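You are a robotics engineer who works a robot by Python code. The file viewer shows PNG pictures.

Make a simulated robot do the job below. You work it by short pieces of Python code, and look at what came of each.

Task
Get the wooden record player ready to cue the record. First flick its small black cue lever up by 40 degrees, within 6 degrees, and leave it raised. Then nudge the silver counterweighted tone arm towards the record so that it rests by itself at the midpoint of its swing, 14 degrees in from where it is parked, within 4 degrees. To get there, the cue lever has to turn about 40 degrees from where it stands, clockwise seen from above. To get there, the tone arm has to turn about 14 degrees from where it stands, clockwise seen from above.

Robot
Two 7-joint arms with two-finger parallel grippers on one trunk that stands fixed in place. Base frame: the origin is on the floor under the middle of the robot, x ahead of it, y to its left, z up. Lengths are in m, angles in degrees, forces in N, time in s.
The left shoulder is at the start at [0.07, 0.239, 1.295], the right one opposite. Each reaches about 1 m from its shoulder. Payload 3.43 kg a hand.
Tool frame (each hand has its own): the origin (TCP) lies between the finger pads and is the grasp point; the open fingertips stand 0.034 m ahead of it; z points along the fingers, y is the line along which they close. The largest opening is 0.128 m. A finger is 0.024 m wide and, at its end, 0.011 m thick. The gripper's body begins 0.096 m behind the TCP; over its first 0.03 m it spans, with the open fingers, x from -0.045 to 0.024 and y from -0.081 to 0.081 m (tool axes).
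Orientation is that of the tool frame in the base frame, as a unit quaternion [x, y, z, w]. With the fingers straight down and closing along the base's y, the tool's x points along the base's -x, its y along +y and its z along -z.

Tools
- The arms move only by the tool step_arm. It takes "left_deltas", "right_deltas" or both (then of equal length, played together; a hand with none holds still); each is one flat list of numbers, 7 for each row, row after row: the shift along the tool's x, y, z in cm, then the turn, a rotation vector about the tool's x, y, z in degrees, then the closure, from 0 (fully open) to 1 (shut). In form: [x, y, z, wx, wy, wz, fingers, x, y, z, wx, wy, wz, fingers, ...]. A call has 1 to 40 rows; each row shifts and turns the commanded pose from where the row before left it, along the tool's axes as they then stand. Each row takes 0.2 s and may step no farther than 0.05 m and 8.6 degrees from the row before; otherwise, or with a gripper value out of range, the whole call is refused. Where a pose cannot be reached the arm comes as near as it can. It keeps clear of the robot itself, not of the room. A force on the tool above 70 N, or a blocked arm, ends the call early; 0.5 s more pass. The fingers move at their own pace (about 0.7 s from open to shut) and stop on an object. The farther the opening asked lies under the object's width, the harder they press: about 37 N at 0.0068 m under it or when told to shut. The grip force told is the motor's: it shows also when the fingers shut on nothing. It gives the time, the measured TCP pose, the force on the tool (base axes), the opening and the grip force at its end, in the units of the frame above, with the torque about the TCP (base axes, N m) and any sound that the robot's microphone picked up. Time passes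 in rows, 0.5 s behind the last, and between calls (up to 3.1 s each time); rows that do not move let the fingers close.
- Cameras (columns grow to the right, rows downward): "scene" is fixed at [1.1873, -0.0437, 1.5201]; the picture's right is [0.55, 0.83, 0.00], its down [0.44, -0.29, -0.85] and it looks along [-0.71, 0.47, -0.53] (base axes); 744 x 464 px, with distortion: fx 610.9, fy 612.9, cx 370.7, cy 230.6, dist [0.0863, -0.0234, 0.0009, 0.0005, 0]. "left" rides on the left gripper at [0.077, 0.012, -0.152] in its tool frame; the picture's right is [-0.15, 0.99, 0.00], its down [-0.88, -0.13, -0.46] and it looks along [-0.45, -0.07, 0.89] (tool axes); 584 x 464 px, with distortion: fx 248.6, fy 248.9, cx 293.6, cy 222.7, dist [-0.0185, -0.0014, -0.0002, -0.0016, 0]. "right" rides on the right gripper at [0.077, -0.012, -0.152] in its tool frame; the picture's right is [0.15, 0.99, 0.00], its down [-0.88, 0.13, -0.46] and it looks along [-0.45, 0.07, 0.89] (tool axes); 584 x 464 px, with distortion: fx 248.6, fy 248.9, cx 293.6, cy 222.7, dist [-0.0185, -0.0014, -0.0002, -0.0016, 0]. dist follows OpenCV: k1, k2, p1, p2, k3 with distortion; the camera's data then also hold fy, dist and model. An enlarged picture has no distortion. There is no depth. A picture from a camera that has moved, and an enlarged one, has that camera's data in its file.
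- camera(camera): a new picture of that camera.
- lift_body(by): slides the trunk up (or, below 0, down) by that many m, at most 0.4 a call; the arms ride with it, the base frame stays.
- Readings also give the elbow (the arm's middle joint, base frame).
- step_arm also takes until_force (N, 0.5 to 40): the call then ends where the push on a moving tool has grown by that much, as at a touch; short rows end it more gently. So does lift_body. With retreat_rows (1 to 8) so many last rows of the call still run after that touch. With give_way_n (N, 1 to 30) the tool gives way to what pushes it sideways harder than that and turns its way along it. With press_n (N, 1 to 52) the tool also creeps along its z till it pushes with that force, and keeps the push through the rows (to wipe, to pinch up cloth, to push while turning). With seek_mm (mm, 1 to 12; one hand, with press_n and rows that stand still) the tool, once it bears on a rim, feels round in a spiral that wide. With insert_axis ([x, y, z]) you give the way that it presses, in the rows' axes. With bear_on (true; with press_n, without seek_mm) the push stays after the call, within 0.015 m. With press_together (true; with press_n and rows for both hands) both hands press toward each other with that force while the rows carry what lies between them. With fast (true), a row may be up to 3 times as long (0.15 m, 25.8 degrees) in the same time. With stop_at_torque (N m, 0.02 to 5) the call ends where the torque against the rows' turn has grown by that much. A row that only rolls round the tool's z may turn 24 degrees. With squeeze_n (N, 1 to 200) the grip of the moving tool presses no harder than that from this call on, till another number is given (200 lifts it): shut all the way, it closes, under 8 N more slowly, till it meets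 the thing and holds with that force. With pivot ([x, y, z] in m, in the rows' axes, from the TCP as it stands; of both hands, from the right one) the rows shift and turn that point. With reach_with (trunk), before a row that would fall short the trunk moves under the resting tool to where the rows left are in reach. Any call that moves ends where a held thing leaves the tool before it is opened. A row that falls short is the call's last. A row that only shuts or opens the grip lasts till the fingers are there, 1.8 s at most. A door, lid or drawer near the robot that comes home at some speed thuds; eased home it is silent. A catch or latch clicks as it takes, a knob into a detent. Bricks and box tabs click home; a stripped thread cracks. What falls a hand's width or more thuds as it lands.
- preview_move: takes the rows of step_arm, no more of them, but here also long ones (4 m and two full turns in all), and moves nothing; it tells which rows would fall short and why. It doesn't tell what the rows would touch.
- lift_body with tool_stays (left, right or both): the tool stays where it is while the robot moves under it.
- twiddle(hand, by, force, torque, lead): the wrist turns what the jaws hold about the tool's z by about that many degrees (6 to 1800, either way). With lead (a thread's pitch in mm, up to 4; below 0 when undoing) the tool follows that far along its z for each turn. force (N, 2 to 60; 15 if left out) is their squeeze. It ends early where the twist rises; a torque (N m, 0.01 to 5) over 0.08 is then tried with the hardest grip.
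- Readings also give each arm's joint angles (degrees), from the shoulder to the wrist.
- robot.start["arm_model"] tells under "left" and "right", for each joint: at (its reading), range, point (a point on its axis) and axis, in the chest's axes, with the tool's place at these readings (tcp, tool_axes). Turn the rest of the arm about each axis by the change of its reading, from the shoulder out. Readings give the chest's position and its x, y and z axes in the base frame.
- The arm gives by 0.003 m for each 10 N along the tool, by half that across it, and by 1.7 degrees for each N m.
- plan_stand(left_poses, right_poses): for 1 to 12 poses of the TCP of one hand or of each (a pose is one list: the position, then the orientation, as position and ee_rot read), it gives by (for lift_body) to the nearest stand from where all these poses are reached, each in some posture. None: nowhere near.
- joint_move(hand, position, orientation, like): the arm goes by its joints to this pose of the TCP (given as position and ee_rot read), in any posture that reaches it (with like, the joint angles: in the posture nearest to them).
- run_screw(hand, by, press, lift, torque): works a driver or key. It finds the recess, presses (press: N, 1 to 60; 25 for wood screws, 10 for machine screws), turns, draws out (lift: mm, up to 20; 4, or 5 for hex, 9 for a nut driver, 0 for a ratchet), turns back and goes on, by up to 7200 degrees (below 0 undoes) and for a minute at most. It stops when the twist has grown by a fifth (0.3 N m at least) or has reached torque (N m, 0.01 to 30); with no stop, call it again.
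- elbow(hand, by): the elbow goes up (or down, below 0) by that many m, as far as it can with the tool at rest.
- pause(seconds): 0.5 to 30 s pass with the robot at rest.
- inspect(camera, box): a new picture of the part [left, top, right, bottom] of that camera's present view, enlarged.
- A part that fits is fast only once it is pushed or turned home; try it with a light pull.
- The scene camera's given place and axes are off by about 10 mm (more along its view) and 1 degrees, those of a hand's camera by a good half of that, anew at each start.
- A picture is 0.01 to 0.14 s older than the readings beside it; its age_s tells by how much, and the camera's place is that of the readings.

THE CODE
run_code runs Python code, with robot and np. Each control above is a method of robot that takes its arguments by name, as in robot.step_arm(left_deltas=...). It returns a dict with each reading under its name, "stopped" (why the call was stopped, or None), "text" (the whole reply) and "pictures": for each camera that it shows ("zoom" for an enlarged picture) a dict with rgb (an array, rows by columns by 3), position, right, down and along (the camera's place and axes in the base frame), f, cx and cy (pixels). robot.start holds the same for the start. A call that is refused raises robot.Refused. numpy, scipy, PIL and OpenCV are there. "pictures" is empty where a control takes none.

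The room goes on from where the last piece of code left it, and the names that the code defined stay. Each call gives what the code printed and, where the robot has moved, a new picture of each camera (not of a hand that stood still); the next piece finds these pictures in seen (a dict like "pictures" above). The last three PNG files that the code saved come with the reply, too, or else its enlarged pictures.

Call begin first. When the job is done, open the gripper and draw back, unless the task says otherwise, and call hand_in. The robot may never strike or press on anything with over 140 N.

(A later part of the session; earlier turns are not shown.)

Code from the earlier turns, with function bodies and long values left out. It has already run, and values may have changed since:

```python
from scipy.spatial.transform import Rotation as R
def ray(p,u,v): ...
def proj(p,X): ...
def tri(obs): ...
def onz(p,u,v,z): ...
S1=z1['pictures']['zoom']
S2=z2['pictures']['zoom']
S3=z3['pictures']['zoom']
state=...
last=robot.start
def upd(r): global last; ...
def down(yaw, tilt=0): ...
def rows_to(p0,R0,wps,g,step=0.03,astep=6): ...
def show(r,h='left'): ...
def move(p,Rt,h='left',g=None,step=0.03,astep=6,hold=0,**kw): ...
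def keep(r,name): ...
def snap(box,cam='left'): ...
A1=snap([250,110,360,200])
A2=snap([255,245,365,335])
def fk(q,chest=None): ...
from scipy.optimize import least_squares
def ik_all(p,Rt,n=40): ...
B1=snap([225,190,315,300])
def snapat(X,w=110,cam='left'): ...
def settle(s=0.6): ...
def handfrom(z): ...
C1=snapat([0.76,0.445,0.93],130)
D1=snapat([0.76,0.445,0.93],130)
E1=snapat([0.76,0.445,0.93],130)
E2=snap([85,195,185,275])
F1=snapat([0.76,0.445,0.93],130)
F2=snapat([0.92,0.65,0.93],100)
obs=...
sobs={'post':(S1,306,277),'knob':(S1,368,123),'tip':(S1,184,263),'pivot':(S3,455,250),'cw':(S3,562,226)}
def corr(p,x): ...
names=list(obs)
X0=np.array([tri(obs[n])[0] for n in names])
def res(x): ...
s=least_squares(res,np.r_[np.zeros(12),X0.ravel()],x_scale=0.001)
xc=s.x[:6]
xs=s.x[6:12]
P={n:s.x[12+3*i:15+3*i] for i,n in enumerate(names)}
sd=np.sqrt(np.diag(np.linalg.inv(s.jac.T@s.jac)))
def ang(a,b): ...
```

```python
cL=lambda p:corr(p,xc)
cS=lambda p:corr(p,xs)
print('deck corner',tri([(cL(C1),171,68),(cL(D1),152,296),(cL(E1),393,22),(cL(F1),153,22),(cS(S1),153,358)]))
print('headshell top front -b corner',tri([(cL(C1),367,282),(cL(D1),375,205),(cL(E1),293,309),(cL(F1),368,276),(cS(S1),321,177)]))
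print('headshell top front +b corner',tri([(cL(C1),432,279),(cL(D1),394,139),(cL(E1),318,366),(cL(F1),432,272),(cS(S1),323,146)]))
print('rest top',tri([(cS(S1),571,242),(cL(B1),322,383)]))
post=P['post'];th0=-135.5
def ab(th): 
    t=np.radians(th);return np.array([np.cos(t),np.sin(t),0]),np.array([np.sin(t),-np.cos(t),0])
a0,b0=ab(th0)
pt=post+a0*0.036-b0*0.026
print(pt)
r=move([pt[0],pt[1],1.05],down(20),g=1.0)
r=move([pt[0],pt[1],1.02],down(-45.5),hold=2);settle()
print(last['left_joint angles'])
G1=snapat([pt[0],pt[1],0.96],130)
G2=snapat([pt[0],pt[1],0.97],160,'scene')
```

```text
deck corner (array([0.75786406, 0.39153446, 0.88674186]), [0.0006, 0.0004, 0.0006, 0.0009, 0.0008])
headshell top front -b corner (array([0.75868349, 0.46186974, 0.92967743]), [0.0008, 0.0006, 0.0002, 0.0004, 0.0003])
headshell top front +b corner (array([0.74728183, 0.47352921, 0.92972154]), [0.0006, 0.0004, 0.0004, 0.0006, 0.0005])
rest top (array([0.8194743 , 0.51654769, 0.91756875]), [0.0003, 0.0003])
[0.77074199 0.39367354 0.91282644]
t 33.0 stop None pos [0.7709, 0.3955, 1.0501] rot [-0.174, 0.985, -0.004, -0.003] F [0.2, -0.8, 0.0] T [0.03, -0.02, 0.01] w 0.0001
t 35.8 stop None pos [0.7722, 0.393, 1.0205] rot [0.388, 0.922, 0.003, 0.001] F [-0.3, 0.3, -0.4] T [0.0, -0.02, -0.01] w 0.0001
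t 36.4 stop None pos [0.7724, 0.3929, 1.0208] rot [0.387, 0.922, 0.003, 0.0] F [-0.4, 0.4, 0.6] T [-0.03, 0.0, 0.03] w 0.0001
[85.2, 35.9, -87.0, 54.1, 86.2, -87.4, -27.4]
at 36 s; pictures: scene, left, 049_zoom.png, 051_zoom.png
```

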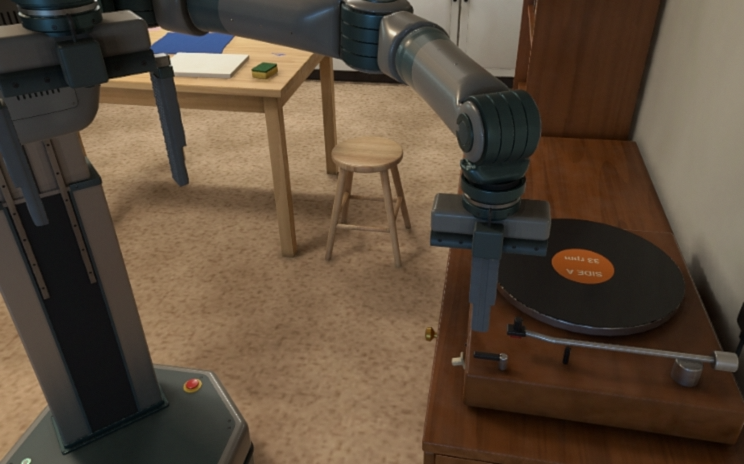

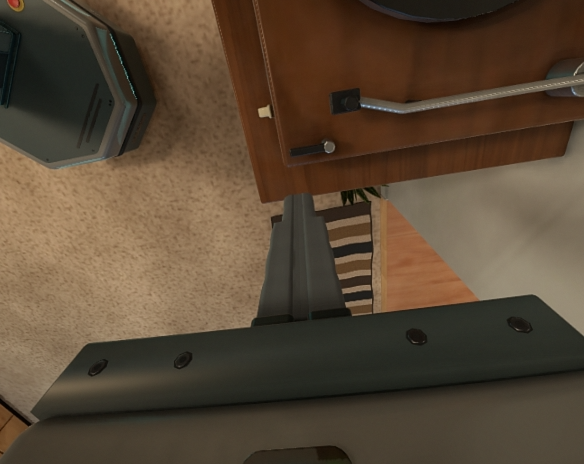

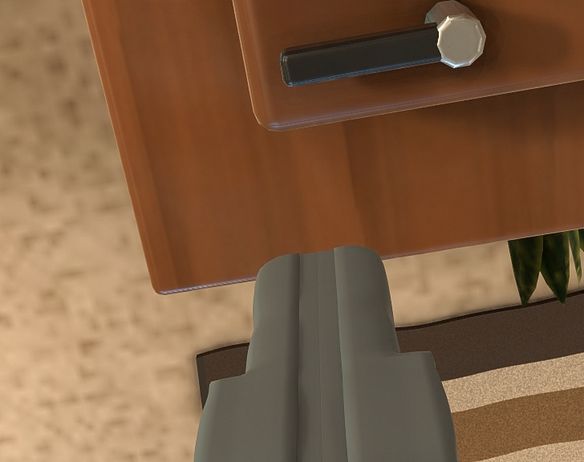

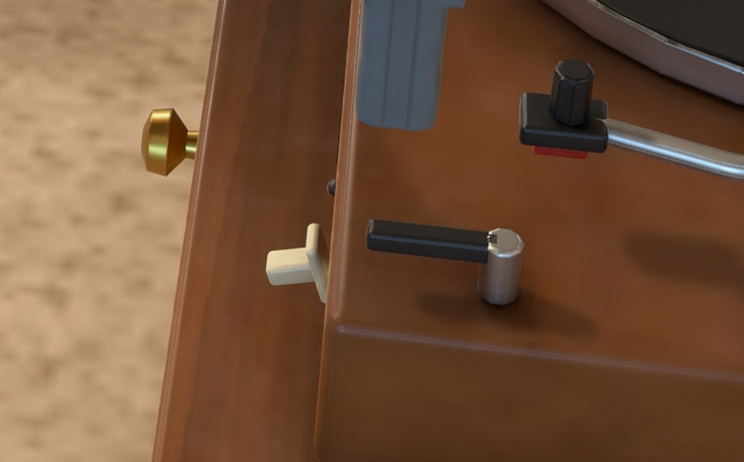

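```python
def tool(pt_): return state['left'][0]+state['left'][1].apply(pt_)
for c in [(0.012,0.011,0.034),(0.012,-0.011,0.034),(0.012,0,0.034),(-0.012,0.011,0.034),(-0.012,-0.011,0.034)]:
    print(c,proj(cL(G1),tool(c)).round(0),proj(cS(G2),tool(c)).round(0))
print('post',proj(cL(G1),post),proj(cS(G2),post),'tip',proj(cL(G1),P['tip']),proj(cS(G2),P['tip']))
for z in (0.912,0.908,0.905,0.902): 
    X=P['tip']-b0*0.0035;X[2]=z;print(z,proj(cS(G2),X))
```

```text
(0.012, 0.011, 0.034) [381. 237.] [443.  75.]
(0.012, -0.011, 0.034) [255. 255.] [364.  65.]
(0.012, 0, 0.034) [318. 246.] [403.  70.]
(-0.012, 0.011, 0.034) [397. 361.] [440. 132.]
(-0.012, -0.011, 0.034) [278. 377.] [359. 122.]
post [458.39653854  42.6084042 ] [504.481539   239.97035761] tip [283.78082549  70.38606026] [370.56590106 224.05929507]
0.912 [369.8082501  232.78066889]
0.908 [368.77144687 242.54888063]
0.905 [367.9972795  249.84267608]
0.902 [367.22603794 257.10890624]
at 36 s; pictures: none, as the robot has not moved
```

```python
def lpose(th,z=0.934,rad=0.036,off=0.0155):
    a,b=ab(th);p=post+a*rad-b*off;p[2]=z
    return p,down(th+90)
p,Rt=lpose(th0+14,0.965)
r=move(p,Rt,step=0.012,hold=2);settle();print('err',((state['left'][0]-p)*1000).round(1))
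p,Rt=lpose(th0+14)
r=move(p,Rt,step=0.005,until_force=4);settle();print('err',((state['left'][0]-p)*1000).round(1))
H1=snapat(post+a0*0.02,110)
H2=snapat(post+a0*0.02,125,'scene')
```

```text
t 38.0 stop None pos [0.7724, 0.399, 0.9633] rot [0.274, 0.962, -0.001, -0.001] F [-0.2, 0.8, -0.5] T [-0.04, -0.01, 0.0] w 0.0001
t 38.6 stop None pos [0.7723, 0.3989, 0.9633] rot [0.275, 0.961, -0.001, -0.001] F [-0.2, 0.1, -0.3] T [-0.01, 0.02, -0.05] w 0.0001
err [-0.3  0.2 -1.7]
t 40.2 stop None pos [0.7722, 0.4002, 0.9349] rot [0.27, 0.963, 0.0, 0.001] F [0.4, 0.2, 1.2] T [0.01, 0.0, 0.04] w 0.0001
t 40.8 stop None pos [0.7721, 0.4005, 0.9348] rot [0.27, 0.963, 0.001, 0.002] F [-0.8, 0.2, -0.3] T [0.03, -0.01, 0.02] w 0.0001
err [-0.5  1.8  0.8]
at 41 s; pictures: scene, left, 058_zoom.png, 060_zoom.png
```

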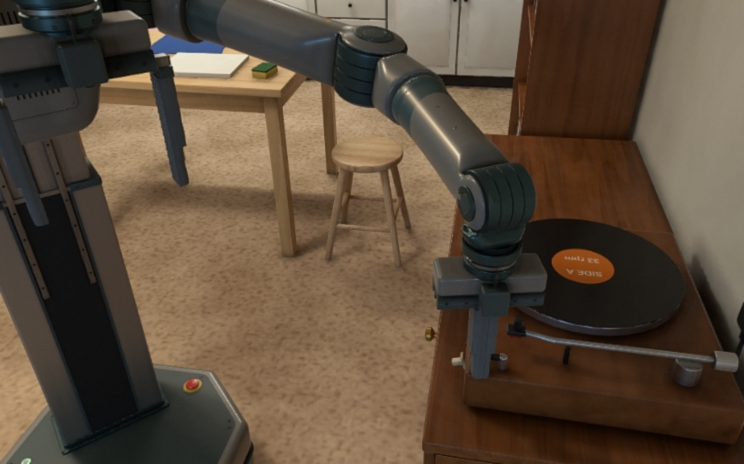

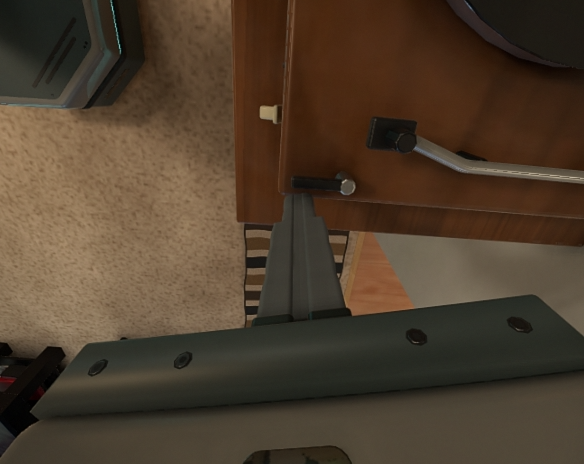

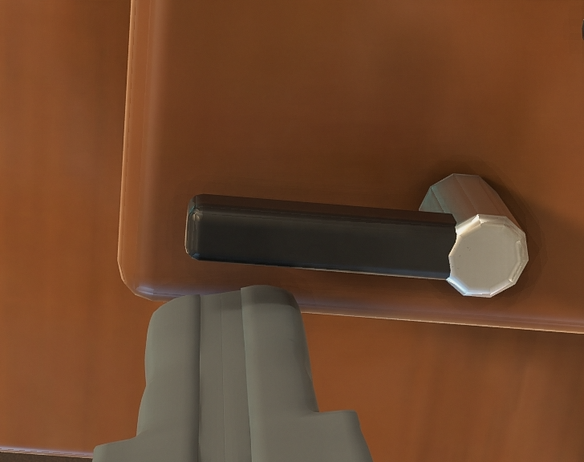

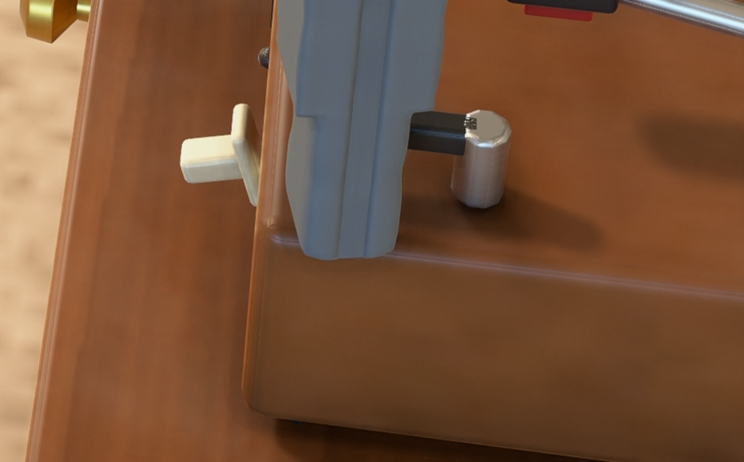

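```python
def lev_ang(z,uvp,uvt):
    q=cL(z);a=onz(q,*uvp,0.9128);b=onz(q,*uvt,0.9122);return ang(a,b),a.round(4)
print(lev_ang(H1,(489,256),(197,235)))
def arc(th_a,th_b,dth=1.5,force=6,**kw):
    n=int(np.ceil(abs(th_b-th_a)/dth))
    wps=[lpose(t,**kw) for t in np.linspace(th_a,th_b,n+1)[1:]]
    rows=rows_to(*state['left'],wps,1.0)
    r=robot.step_arm(left_deltas=rows,until_force=force);upd(r);show(r);settle()
    print('err',((state['left'][0]-wps[-1][0])*1000).round(1));return r
r=arc(th0+14,th0-18)
I1=snapat(post+ab(th0-18)[0]*0.02,110)
I2=snapat(post+a0*0.02,125,'scene')
```

```text
((np.float64(-134.209019947994), np.float64(0.03961389043959979)), array([0.7781, 0.4396, 0.9128]))
t 45.7 stop None pos [0.7524, 0.4047, 0.9344] rot [0.527, 0.85, -0.001, -0.002] F [0.6, 0.1, 0.3] T [-0.04, -0.01, 0.03] w 0.0001
t 46.5 stop None pos [0.7525, 0.4044, 0.9343] rot [0.527, 0.85, -0.002, -0.002] F [-0.6, 0.4, -0.8] T [-0.03, 0.01, 0.03] w 0.0001
err [-0.4 -3.1  0.3]
at 46 s; pictures: scene, left, 065_zoom.png, 067_zoom.png
```

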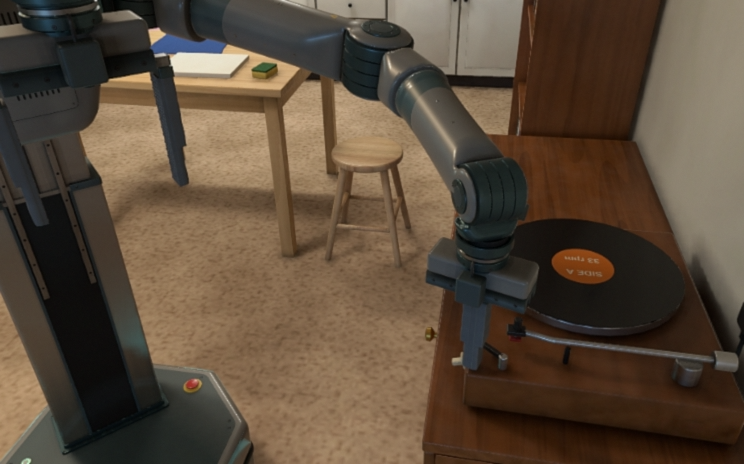

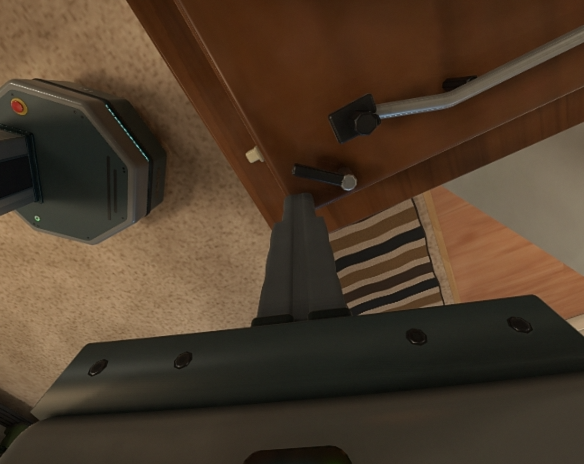

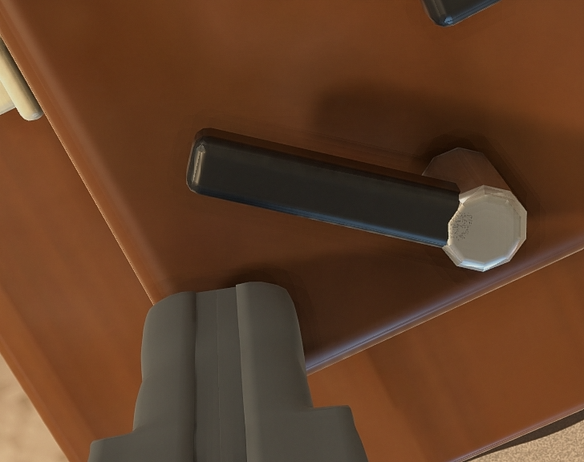

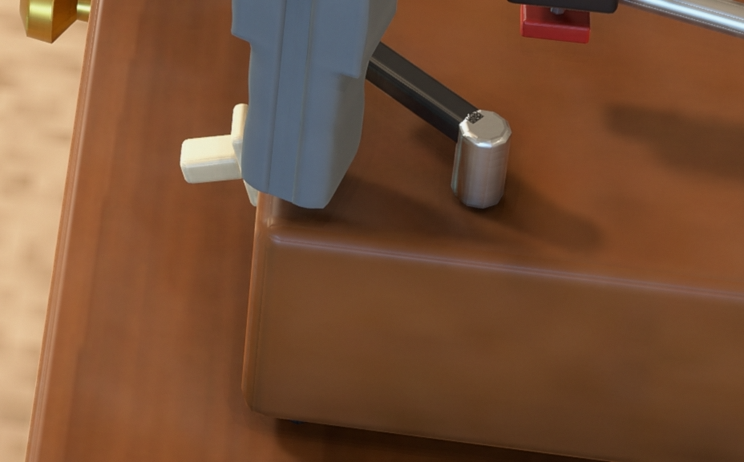

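```python
print(lev_ang(I1,(486,229),(197,168)))
print(r['text'])
settle(2)
J1=snapat(post+ab(th0-30)[0]*0.02,110)
J2=snap([440,290,600,400],'scene')
```

```text
((np.float64(-174.01301867565027), np.float64(0.03956072711491102)), array([0.7787, 0.4383, 0.9128]))
t: 45.7
left_position: [0.7524, 0.4047, 0.9344]
left_ee_rot: [0.527, 0.85, -0.001, -0.002]
left_force: [0.6, 0.1, 0.3]
left_ft_torque: [-0.04, -0.01, 0.03]
left_gripper_width: 0.0001
left_grasp_force: 28.0
left_joint angles: [78.0, 37.3, -87.1, 54.9, 84.6, -81.0, -45.6]
left_elbow: [0.4241, 0.4713, 1.2295]
right_position: [0.5753, 0.041, 1.2315]
right_ee_rot: [0.0, 1.0, -0.001, -0.001]
right_force: [-0.3, -0.4, 0.4]
right_ft_torque: [-0.05, -0.02, 0.01]
right_gripper_width: 0.1279
right_grasp_force: 0.1
right_joint angles: [94.6, 7.9, -70.1, 89.2, -85.6, 110.5, -97.1]
right_elbow: [0.4951, -0.2685, 1.3492]
left joints allow a turn about the tool's z of: [120.0, -220.0]
trunk travel left (down, up): [-0.786, 0.154]
chest position: [0.0067, 0.001, 1.3033]
chest axes: [[1.0, 0.0, -0.0049], [0.0, 1.0, -0.0014], [0.0049, 0.0014, 1.0]]
t 48.5 stop None pos [0.7525, 0.4044, 0.9343] rot [0.527, 0.85, -0.002, -0.002] F [0.1, -0.5, 0.2] T [-0.02, -0.01, -0.04] w 0.0001
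at 48 s; pictures: scene, 071_zoom.png, 072_zoom.png
```

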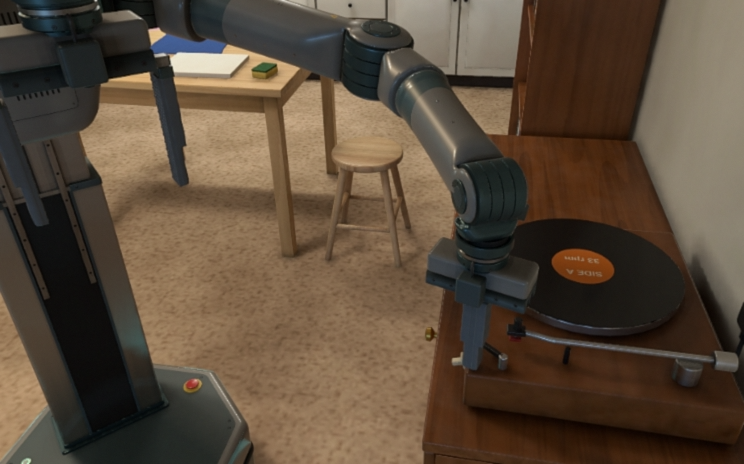

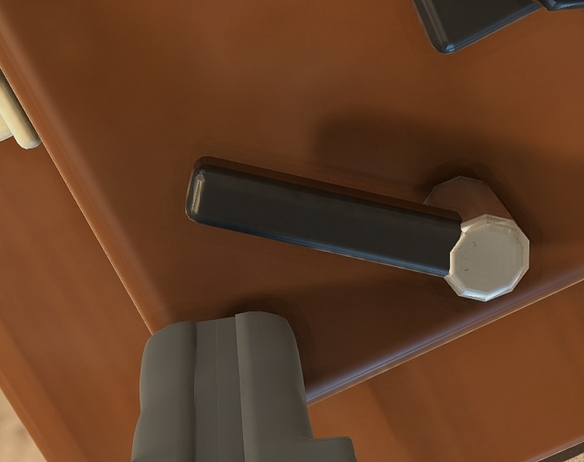

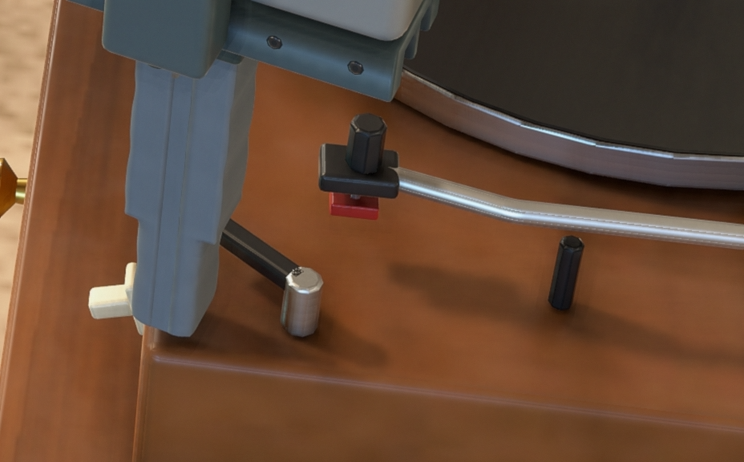

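```python
p,Rt=state['left']
r=move(p+[0,0,0.07]-ab(th0-18)[1]*0.003,Rt,step=0.012)
r=move([0.775,0.435,1.02],down(-48),step=0.015,hold=2);settle()
K1=snapat([0.755,0.465,0.92],150)
K2=snap([440,290,600,400],'scene')
q=cS(K2)
hs=np.array([0.7629,0.4763,0])
for nm,uv in [('cart bottom -b face',(354,218)),('cart top -b face',(354,206)),('shell bottom -b face',(356,194))]:
    o,d=ray(q,*uv)
    # intersect with vertical plane 5 mm (cartridge) / 8 mm (shell) on the -b side of the head
    off=0.008 if 'shell' in nm else 0.005
    t=((hs-b0*off-o)@b0)/(d@b0);print(nm,(o+t*d).round(4))
```

```text
t 50.2 stop None pos [0.755, 0.4035, 1.0056] rot [0.527, 0.85, -0.002, -0.002] F [0.5, 0.5, 0.0] T [-0.02, -0.02, 0.01] w 0.0001
t 51.5 stop None pos [0.775, 0.4351, 1.0196] rot [0.407, 0.914, 0.0, 0.002] F [0.1, -0.1, 0.2] T [0.04, -0.01, 0.0] w 0.0001
t 52.1 stop None pos [0.775, 0.4349, 1.0195] rot [0.407, 0.914, 0.0, 0.002] F [0.0, -0.7, -0.9] T [0.04, -0.01, 0.02] w 0.0001
cart bottom -b face [0.766  0.4723 0.9111]
cart top -b face [0.7656 0.4719 0.9165]
shell bottom -b face [0.7675 0.4696 0.9245]
at 52 s; pictures: scene, left, 078_zoom.png, 079_zoom.png
```

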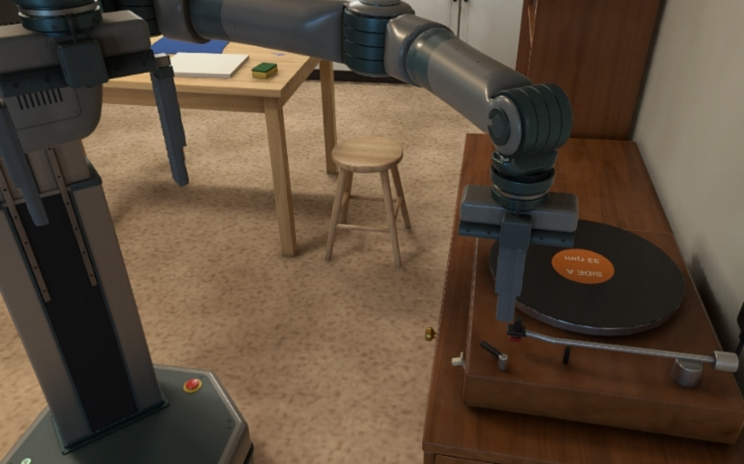

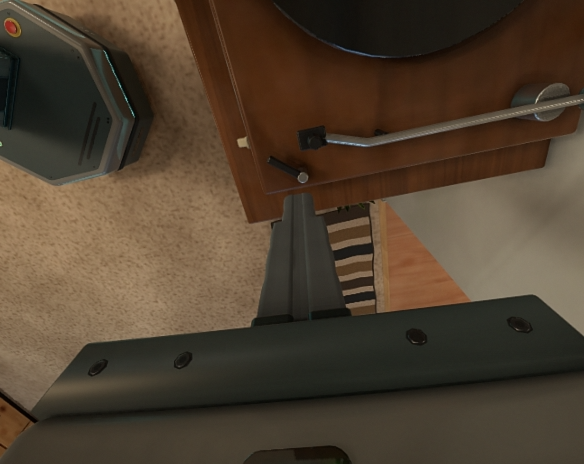

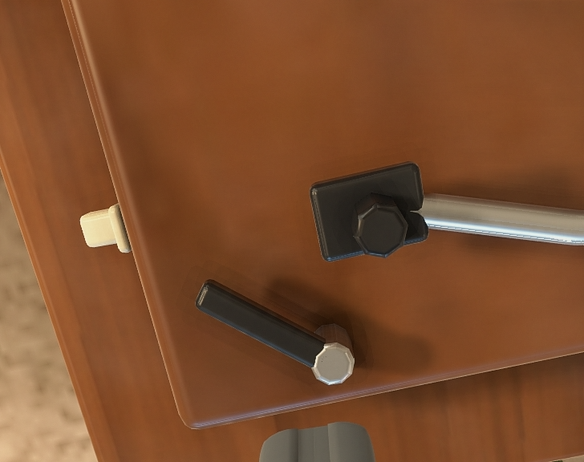

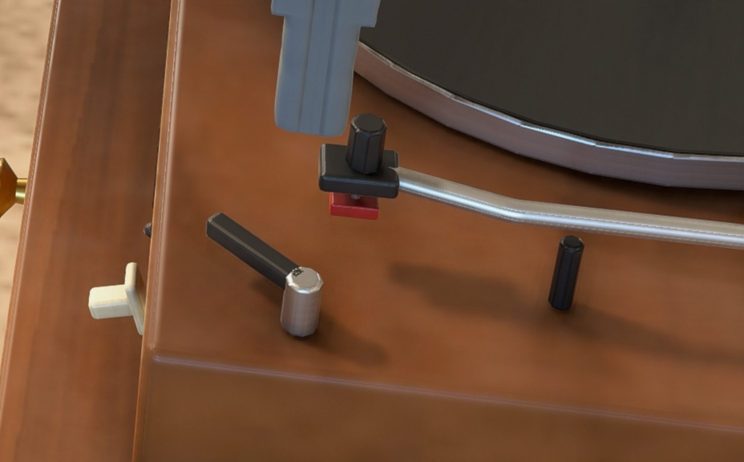

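```python
print('lever hand',lev_ang(K1,(333,364),(203,294)))
q=cS(K2);print('lever scene',ang(onz(q,306,277,0.9128),onz(q,214,218,0.9122)),'start',ang(onz(q,306,277,0.9128),onz(q,184,263,0.9122)))
print('knob',tri([(cL(K1),382,230),(q,368,123)]),onz(cL(K1),382,230,0.949))
K3=snap([495,55,584,135]);K4=snap([260,0,420,110])
q2=cS(S2)
rim=[(268,110),(285,163),(340,207),(420,232),(480,238),(560,222),(610,185),(622,150),(590,88),(500,48),(410,35),(320,50)]
for z in (0.900,0.905,0.910,0.915):
    X=np.array([onz(q2,u,v,z) for u,v in rim])[:,:2]
    A=np.c_[2*X,np.ones(len(X))];c=np.linalg.lstsq(A,(X**2).sum(1),rcond=None)[0]
    rad=np.sqrt(c[2]+c[0]**2+c[1]**2)
    fl=cL(seen['left'])
    print(z,c[:2].round(4),rad.round(4),[round(np.linalg.norm(onz(fl,u,v,z)[:2]-c[:2]),4) for u,v in [(380,57),(310,37),(460,45)]])
```

```text
lever hand ((np.float64(-175.28523927731132), np.float64(0.03939170791118489)), array([0.7778, 0.4407, 0.9128]))
lever scene (np.float64(-172.51311250427977), np.float64(0.03871740016848837)) start (np.float64(-135.22213923174246), np.float64(0.03956976598217826))
knob (array([0.76208853, 0.47897121, 0.94689827]), [0.0013, 0.0013]) [0.76276439 0.48004964 0.949     ]
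0.9 [0.6906 0.7073] 0.1561 [np.float64(0.1622), np.float64(0.1626), np.float64(0.1658)]
0.905 [0.6947 0.7011] 0.1548 [np.float64(0.1555), np.float64(0.1569), np.float64(0.1587)]
0.91 [0.6988 0.6949] 0.1536 [np.float64(0.1488), np.float64(0.1511), np.float64(0.1515)]
0.915 [0.7029 0.6888] 0.1523 [np.float64(0.1421), np.float64(0.1455), np.float64(0.1443)]
at 52 s; pictures: 081_zoom.png, 082_zoom.png
```

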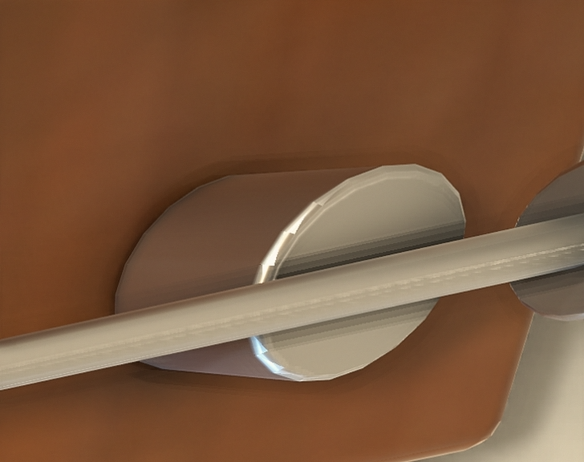

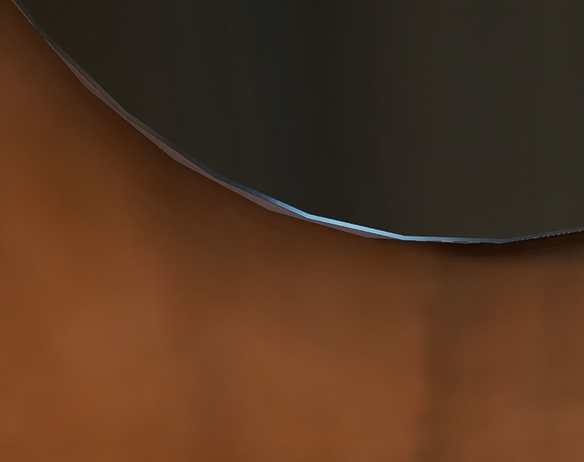

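```python
piv=P['pivot'];ph0,Lk=ang(piv,P['knob'])
def apose(ph,z=0.9705,off=0.0175):
    a,b=ab(ph);p=piv+a*Lk-b*off;p[2]=z
    return p,down(ph+90)
p,Rt=apose(ph0+3,0.995);print(p)
r=move(p,Rt,step=0.01,hold=2);settle();print('err',((state['left'][0]-p)*1000).round(1))
p,Rt=apose(ph0+3)
r=move(p,Rt,step=0.004,until_force=3);settle();print('err',((state['left'][0]-p)*1000).round(1))
M1=snapat(P['knob']-[0,0,0.01],130)
M2=snap([440,290,600,400],'scene')
```

```text
[0.78317374 0.45543907 0.995     ]
t 53.5 stop None pos [0.7824, 0.4565, 0.9946] rot [0.382, 0.924, 0.001, 0.001] F [0.4, -1.0, 0.5] T [0.03, -0.02, 0.01] w 0.0001
t 54.1 stop None pos [0.7825, 0.4564, 0.9947] rot [0.382, 0.924, 0.001, 0.001] F [-0.1, 0.2, -0.6] T [0.0, -0.02, 0.04] w 0.0001
err [-0.7  1.  -0.3]
t 56.7 stop None pos [0.7829, 0.4552, 0.9695] rot [0.381, 0.925, 0.001, 0.001] F [-1.0, -0.3, 0.4] T [0.01, 0.0, -0.03] w 0.0001
t 57.3 stop None pos [0.7832, 0.4547, 0.9695] rot [0.382, 0.924, 0.001, 0.0] F [0.3, 0.4, -0.5] T [-0.03, 0.01, -0.02] w 0.0001
err [ 0.  -0.7 -1. ]
at 57 s; pictures: scene, left, 088_zoom.png, 089_zoom.png
```

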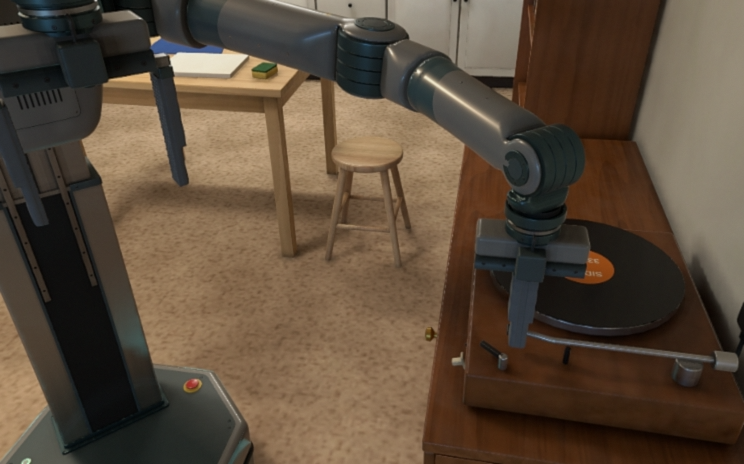

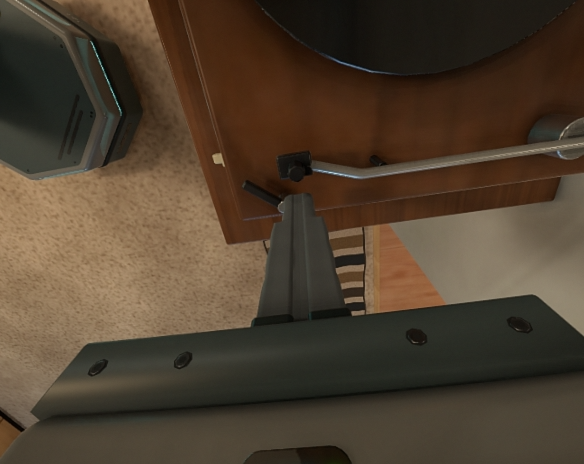

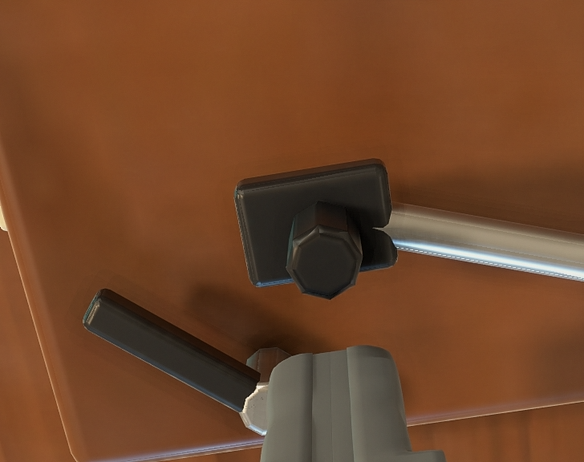

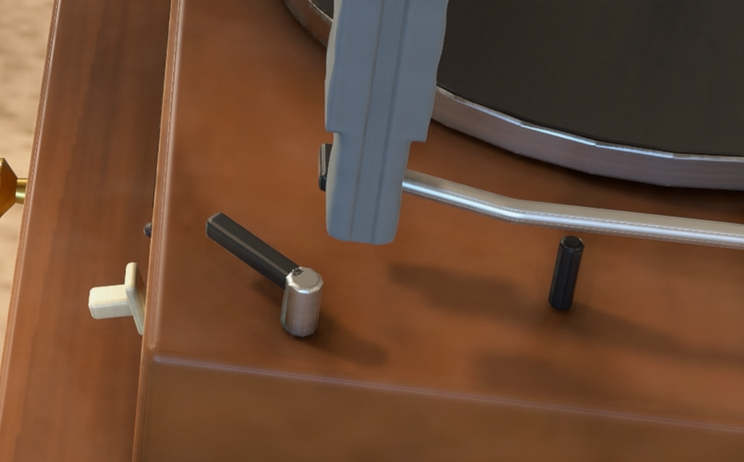

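```python
print('arm now',ang(piv,onz(cL(M1),326,266,0.949)))
def aarc(pa,pb,dth=0.3,force=5):
    n=int(np.ceil(abs(pb-pa)/dth))
    wps=[apose(t) for t in np.linspace(pa,pb,n+1)[1:]]
    rows=rows_to(*state['left'],wps,1.0)
    r=robot.step_arm(left_deltas=rows,until_force=force);upd(r);show(r);settle(1.5)
    print('err',((state['left'][0]-wps[-1][0])*1000).round(1));return r
r=aarc(ph0+3,ph0-6)
N1=snapat(tool([0.018,0,0.03]),130)
N2=snap([440,270,600,380],'scene')
```

```text
arm now (np.float64(-138.1990633176079), np.float64(0.22126000898746964))
t 63.6 stop None pos [0.7567, 0.4813, 0.971] rot [0.456, 0.89, -0.001, -0.002] F [0.1, -0.5, 0.1] T [-0.02, -0.01, 0.0] w 0.0001
t 65.1 stop None pos [0.7566, 0.4815, 0.971] rot [0.456, 0.89, -0.001, -0.002] F [-0.5, 0.7, -0.2] T [0.01, 0.0, 0.03] w 0.0001
err [-1.9  1.3  0.5]
at 65 s; pictures: scene, left, 094_zoom.png, 095_zoom.png
```

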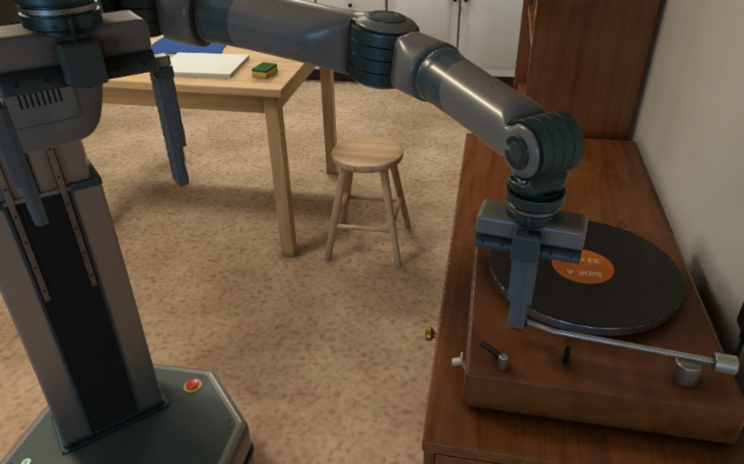

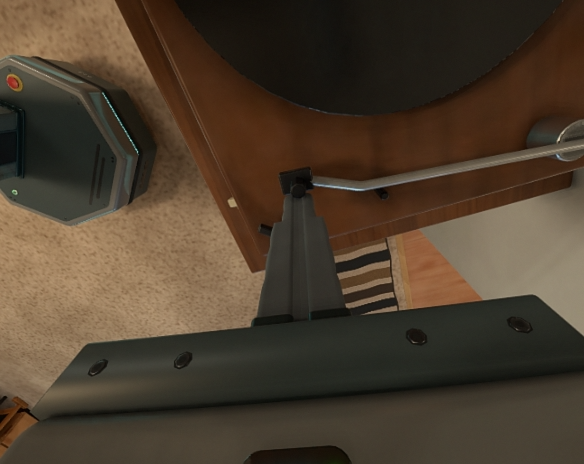

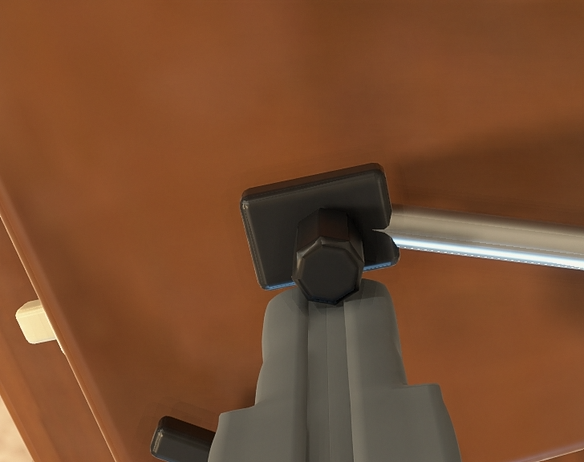

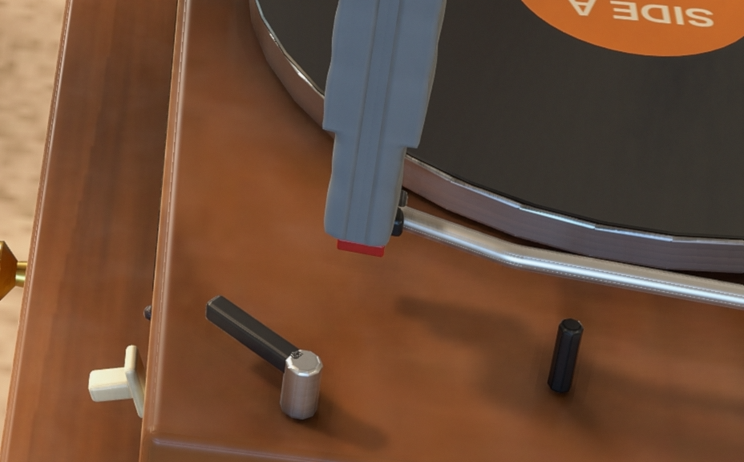

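```python
a_=ang(piv,onz(cL(N1),330,275,0.949));print('arm now',a_,ph0-a_[0])
r=aarc(ph0-6.5,ph0-13.5,dth=0.25)
O1=snapat(tool([0.018,0,0.03]),130)
```

```text
arm now (np.float64(-144.41783990732173), np.float64(0.22192973861204154)) 6.27454318775429
t 71.0 stop None pos [0.7407, 0.5028, 0.9716] rot [0.511, 0.86, 0.0, -0.001] F [-0.1, -1.0, 0.0] T [-0.04, -0.05, 0.02] w 0.0001
t 72.5 stop None pos [0.7406, 0.5029, 0.9716] rot [0.511, 0.86, 0.0, -0.001] F [-0.1, 0.3, -0.6] T [-0.02, 0.02, 0.0] w 0.0001
err [-0.6 -0.7  1.1]
at 73 s; pictures: scene, left, 100_zoom.png
```

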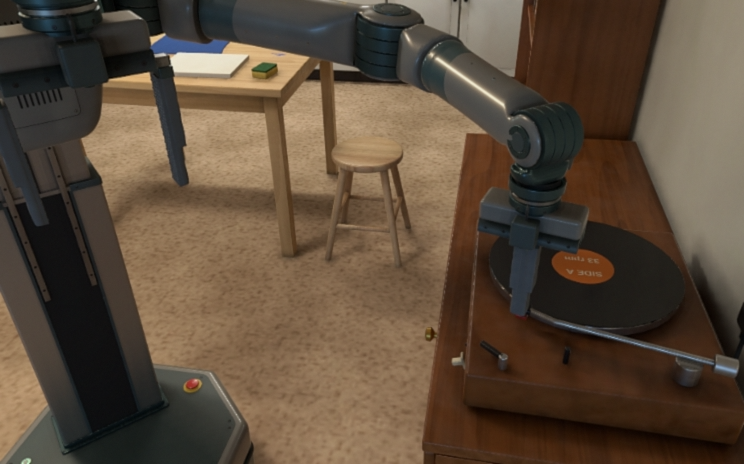

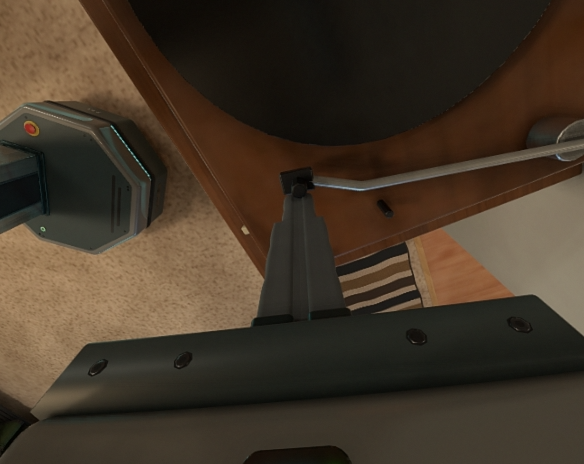

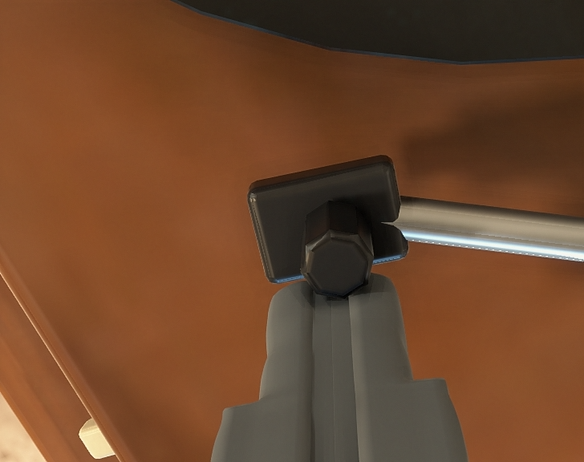

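```python
a_=ang(piv,onz(cL(O1),338,268,0.949));cur=ph0-a_[0];print('arm now',a_,cur)
rem=14-cur
if rem>0.4:
    p,Rt=state['left'];b=ab(a_[0])[1]
    r=move(p+b*Lk*np.radians(rem),Rt,step=0.0007,until_force=5);settle(1)
    O2=snapat(tool([0.018,0,0.03]),130)
```

```text
arm now (np.float64(-151.54699465265625), np.float64(0.2202781387885015)) 13.403697933088807
t 73.5 stop None pos [0.7402, 0.5036, 0.9709] rot [0.511, 0.86, 0.001, 0.0] F [0.2, -0.6, 0.3] T [-0.01, 0.02, 0.0] w 0.0001
t 74.5 stop None pos [0.7401, 0.5038, 0.9709] rot [0.511, 0.86, 0.0, -0.001] F [0.1, 0.3, -0.3] T [-0.01, 0.02, 0.0] w 0.0001
at 75 s; pictures: scene, 105_zoom.png
```

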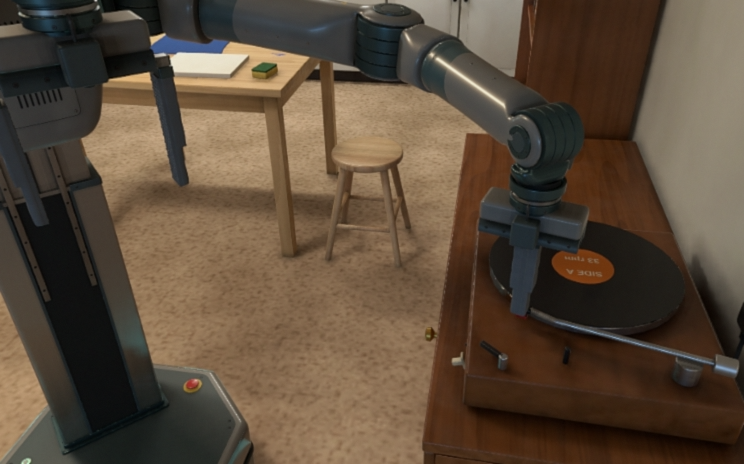

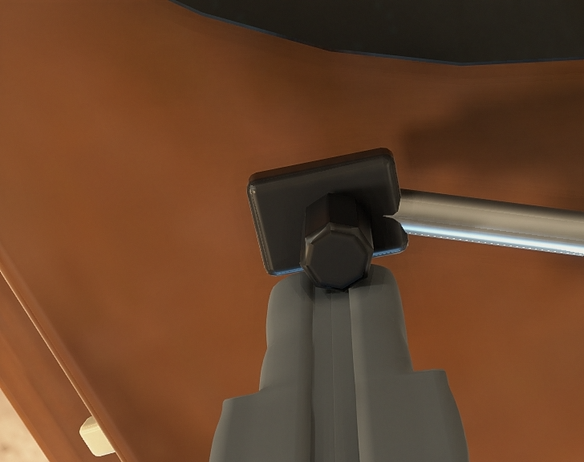

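```python
p,Rt=state['left'];b=ab(ph0-14)[1]
r=move(p-b*0.012+[0,0,0.002],Rt,step=0.003)
r=move(p-b*0.014+[0,0,0.09],Rt,step=0.015)
r=move([0.7687,0.4478,1.058],down(50),g=0.0,hold=3);settle(3)
Q1=snapat([0.75,0.475,0.93],150)
Q2=snap([440,270,600,380],'scene')
Q3=snap([440,200,744,450],'scene')
```

```text
t 76.1 stop None pos [0.7448, 0.4948, 0.9735] rot [0.511, 0.86, 0.0, -0.001] F [0.2, -0.8, 0.9] T [0.0, 0.02, -0.03] w 0.0001
t 77.8 stop None pos [0.7457, 0.4908, 1.0618] rot [0.511, 0.86, 0.001, 0.0] F [0.3, 0.0, -0.5] T [0.01, 0.03, 0.02] w 0.0001
t 82.3 stop None pos [0.7705, 0.4489, 1.0592] rot [-0.422, 0.907, 0.001, -0.001] F [0.1, -0.4, 0.6] T [0.01, 0.02, -0.02] w 0.128
t 85.3 stop None pos [0.7706, 0.4488, 1.0593] rot [-0.422, 0.907, 0.001, -0.001] F [-0.2, -0.6, -0.5] T [-0.02, 0.0, -0.01] w 0.128
at 85 s; pictures: scene, left, 112_zoom.png, 113_zoom.png, 114_zoom.png
```

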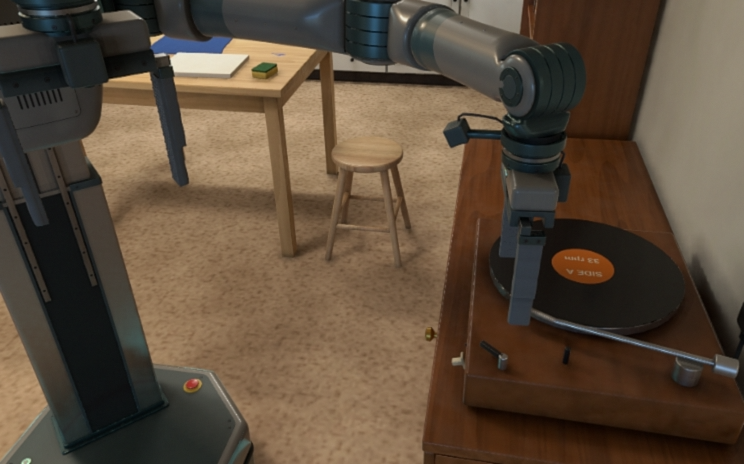

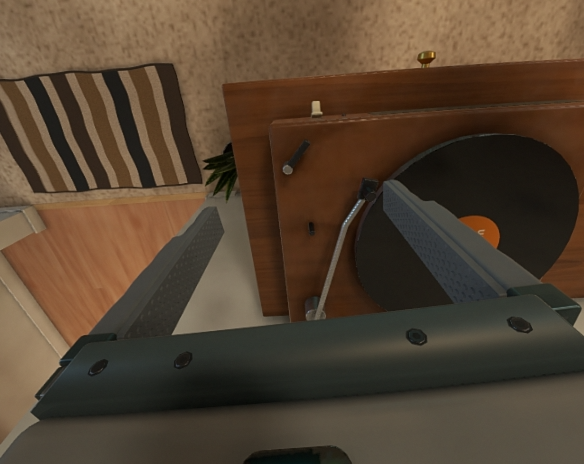

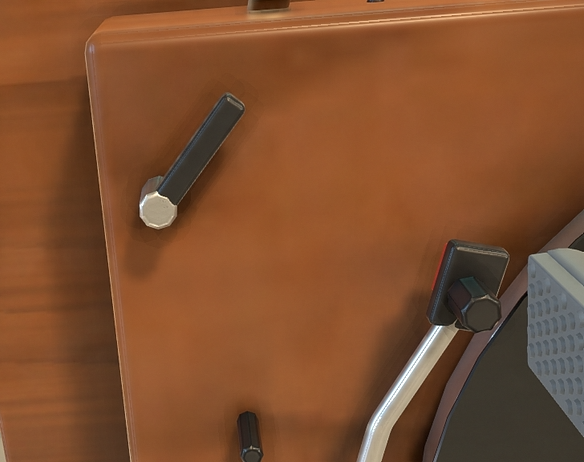

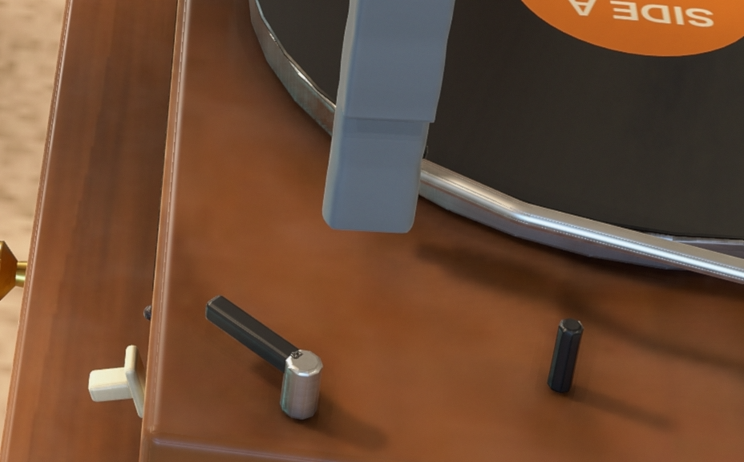

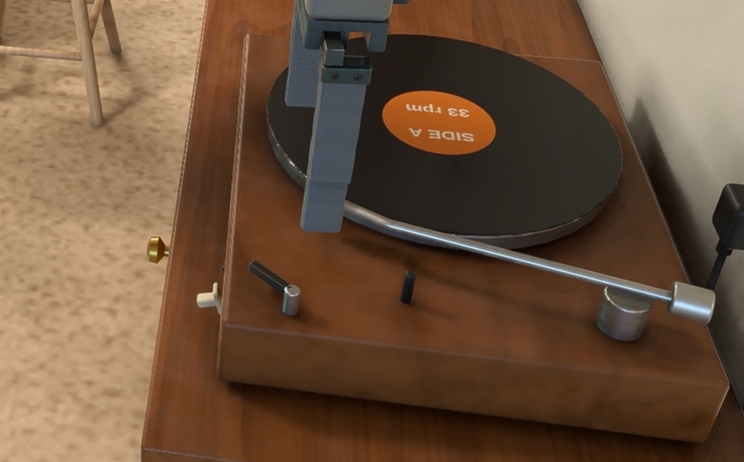

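```python
l0=lev_ang(C1,(246,259),(234,104));l1=lev_ang(Q1,(157,211),(234,103));print('lever',l0,l1,l0[0][0]-l1[0][0])
k0=ang(piv,onz(cL(C1),404,356,0.949));k1=ang(piv,onz(cL(Q1),482,314,0.949));print('arm',k0,k1,k0[0]-k1[0])
r=move([0.74,0.44,1.14],down(50))
r=move([0.56,0.40,1.20],down(40));settle(8)
T1=snap([440,270,600,380],'scene')
T2=snap([440,200,744,450],'scene')
```

```text
lever ((np.float64(-135.30922934620745), np.float64(0.03974232061599014)), array([0.7781, 0.4365, 0.9128])) ((np.float64(-174.76902742011185), np.float64(0.039528093133549)), array([0.7772, 0.4366, 0.9128])) 39.45979807390441
arm (np.float64(-138.10092077403598), np.float64(0.2224715426816961)) (np.float64(-152.1381928051408), np.float64(0.2229042534306899)) 14.037272031104806
t 86.6 stop None pos [0.7376, 0.4403, 1.1368] rot [-0.422, 0.907, 0.0, 0.0] F [-0.1, -0.6, -0.9] T [0.0, 0.0, 0.04] w 0.128
t 88.7 stop None pos [0.5591, 0.3993, 1.2008] rot [-0.342, 0.94, 0.0, 0.002] F [-0.3, -0.1, 0.9] T [0.01, 0.04, 0.03] w 0.128
t 96.7 stop None pos [0.5589, 0.3995, 1.2003] rot [-0.342, 0.94, 0.0, 0.002] F [0.3, 0.1, 0.7] T [0.05, -0.02, -0.02] w 0.128
at 97 s; pictures: scene, left, 119_zoom.png, 120_zoom.png
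```

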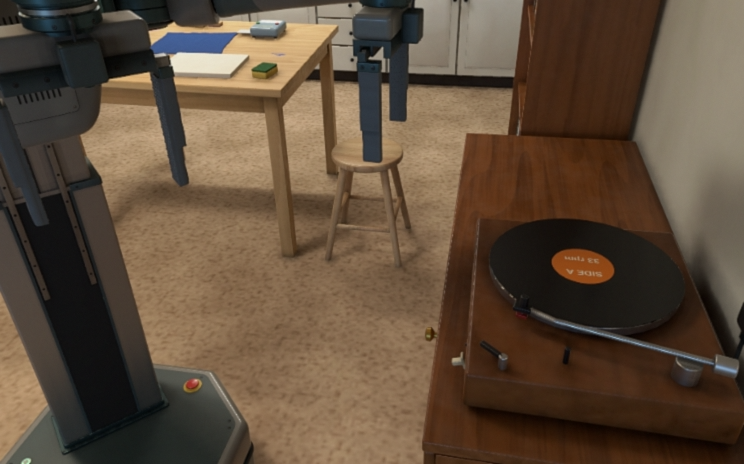

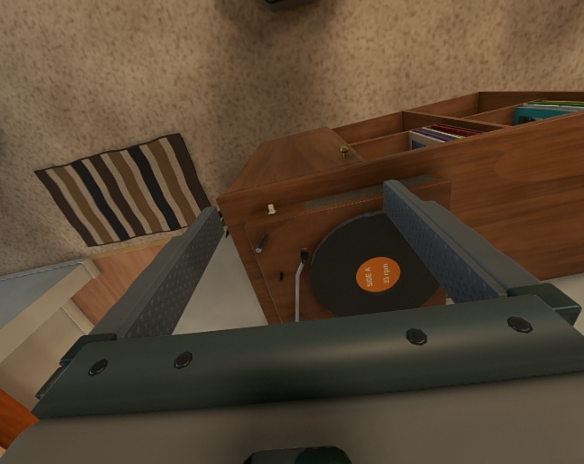

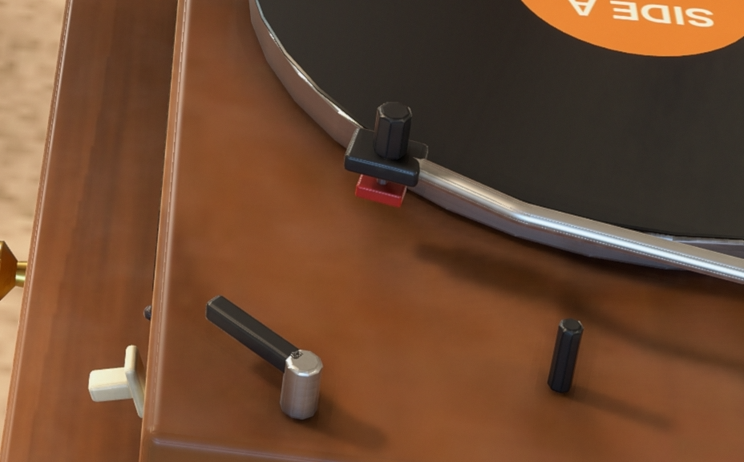

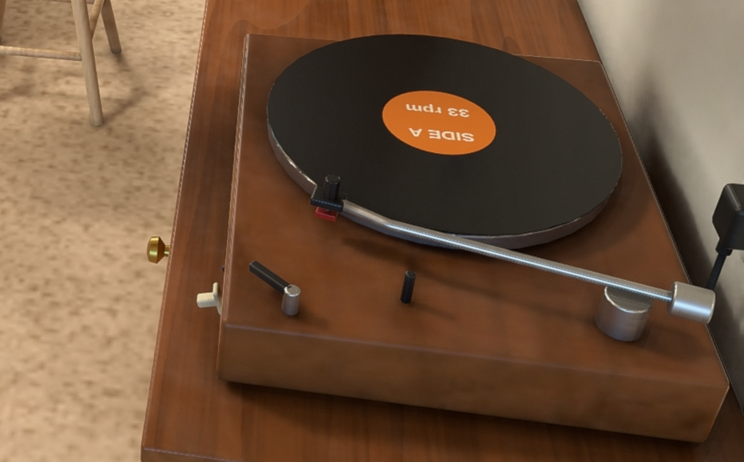

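```python
s0=ang(piv,onz(cS(S1),368,123,0.949));s1=ang(piv,onz(cS(T1),395,111,0.949));print(s0,s1,s0[0]-s1[0])
```

```text
(np.float64(-138.11594945111074), np.float64(0.2222023640360553)) (np.float64(-151.9670634718428), np.float64(0.22173337126166653)) 13.85111402073207
at 97 s; pictures: none, as the robot has not moved
```

Request:
hand_in()

```text
Handed in.
```

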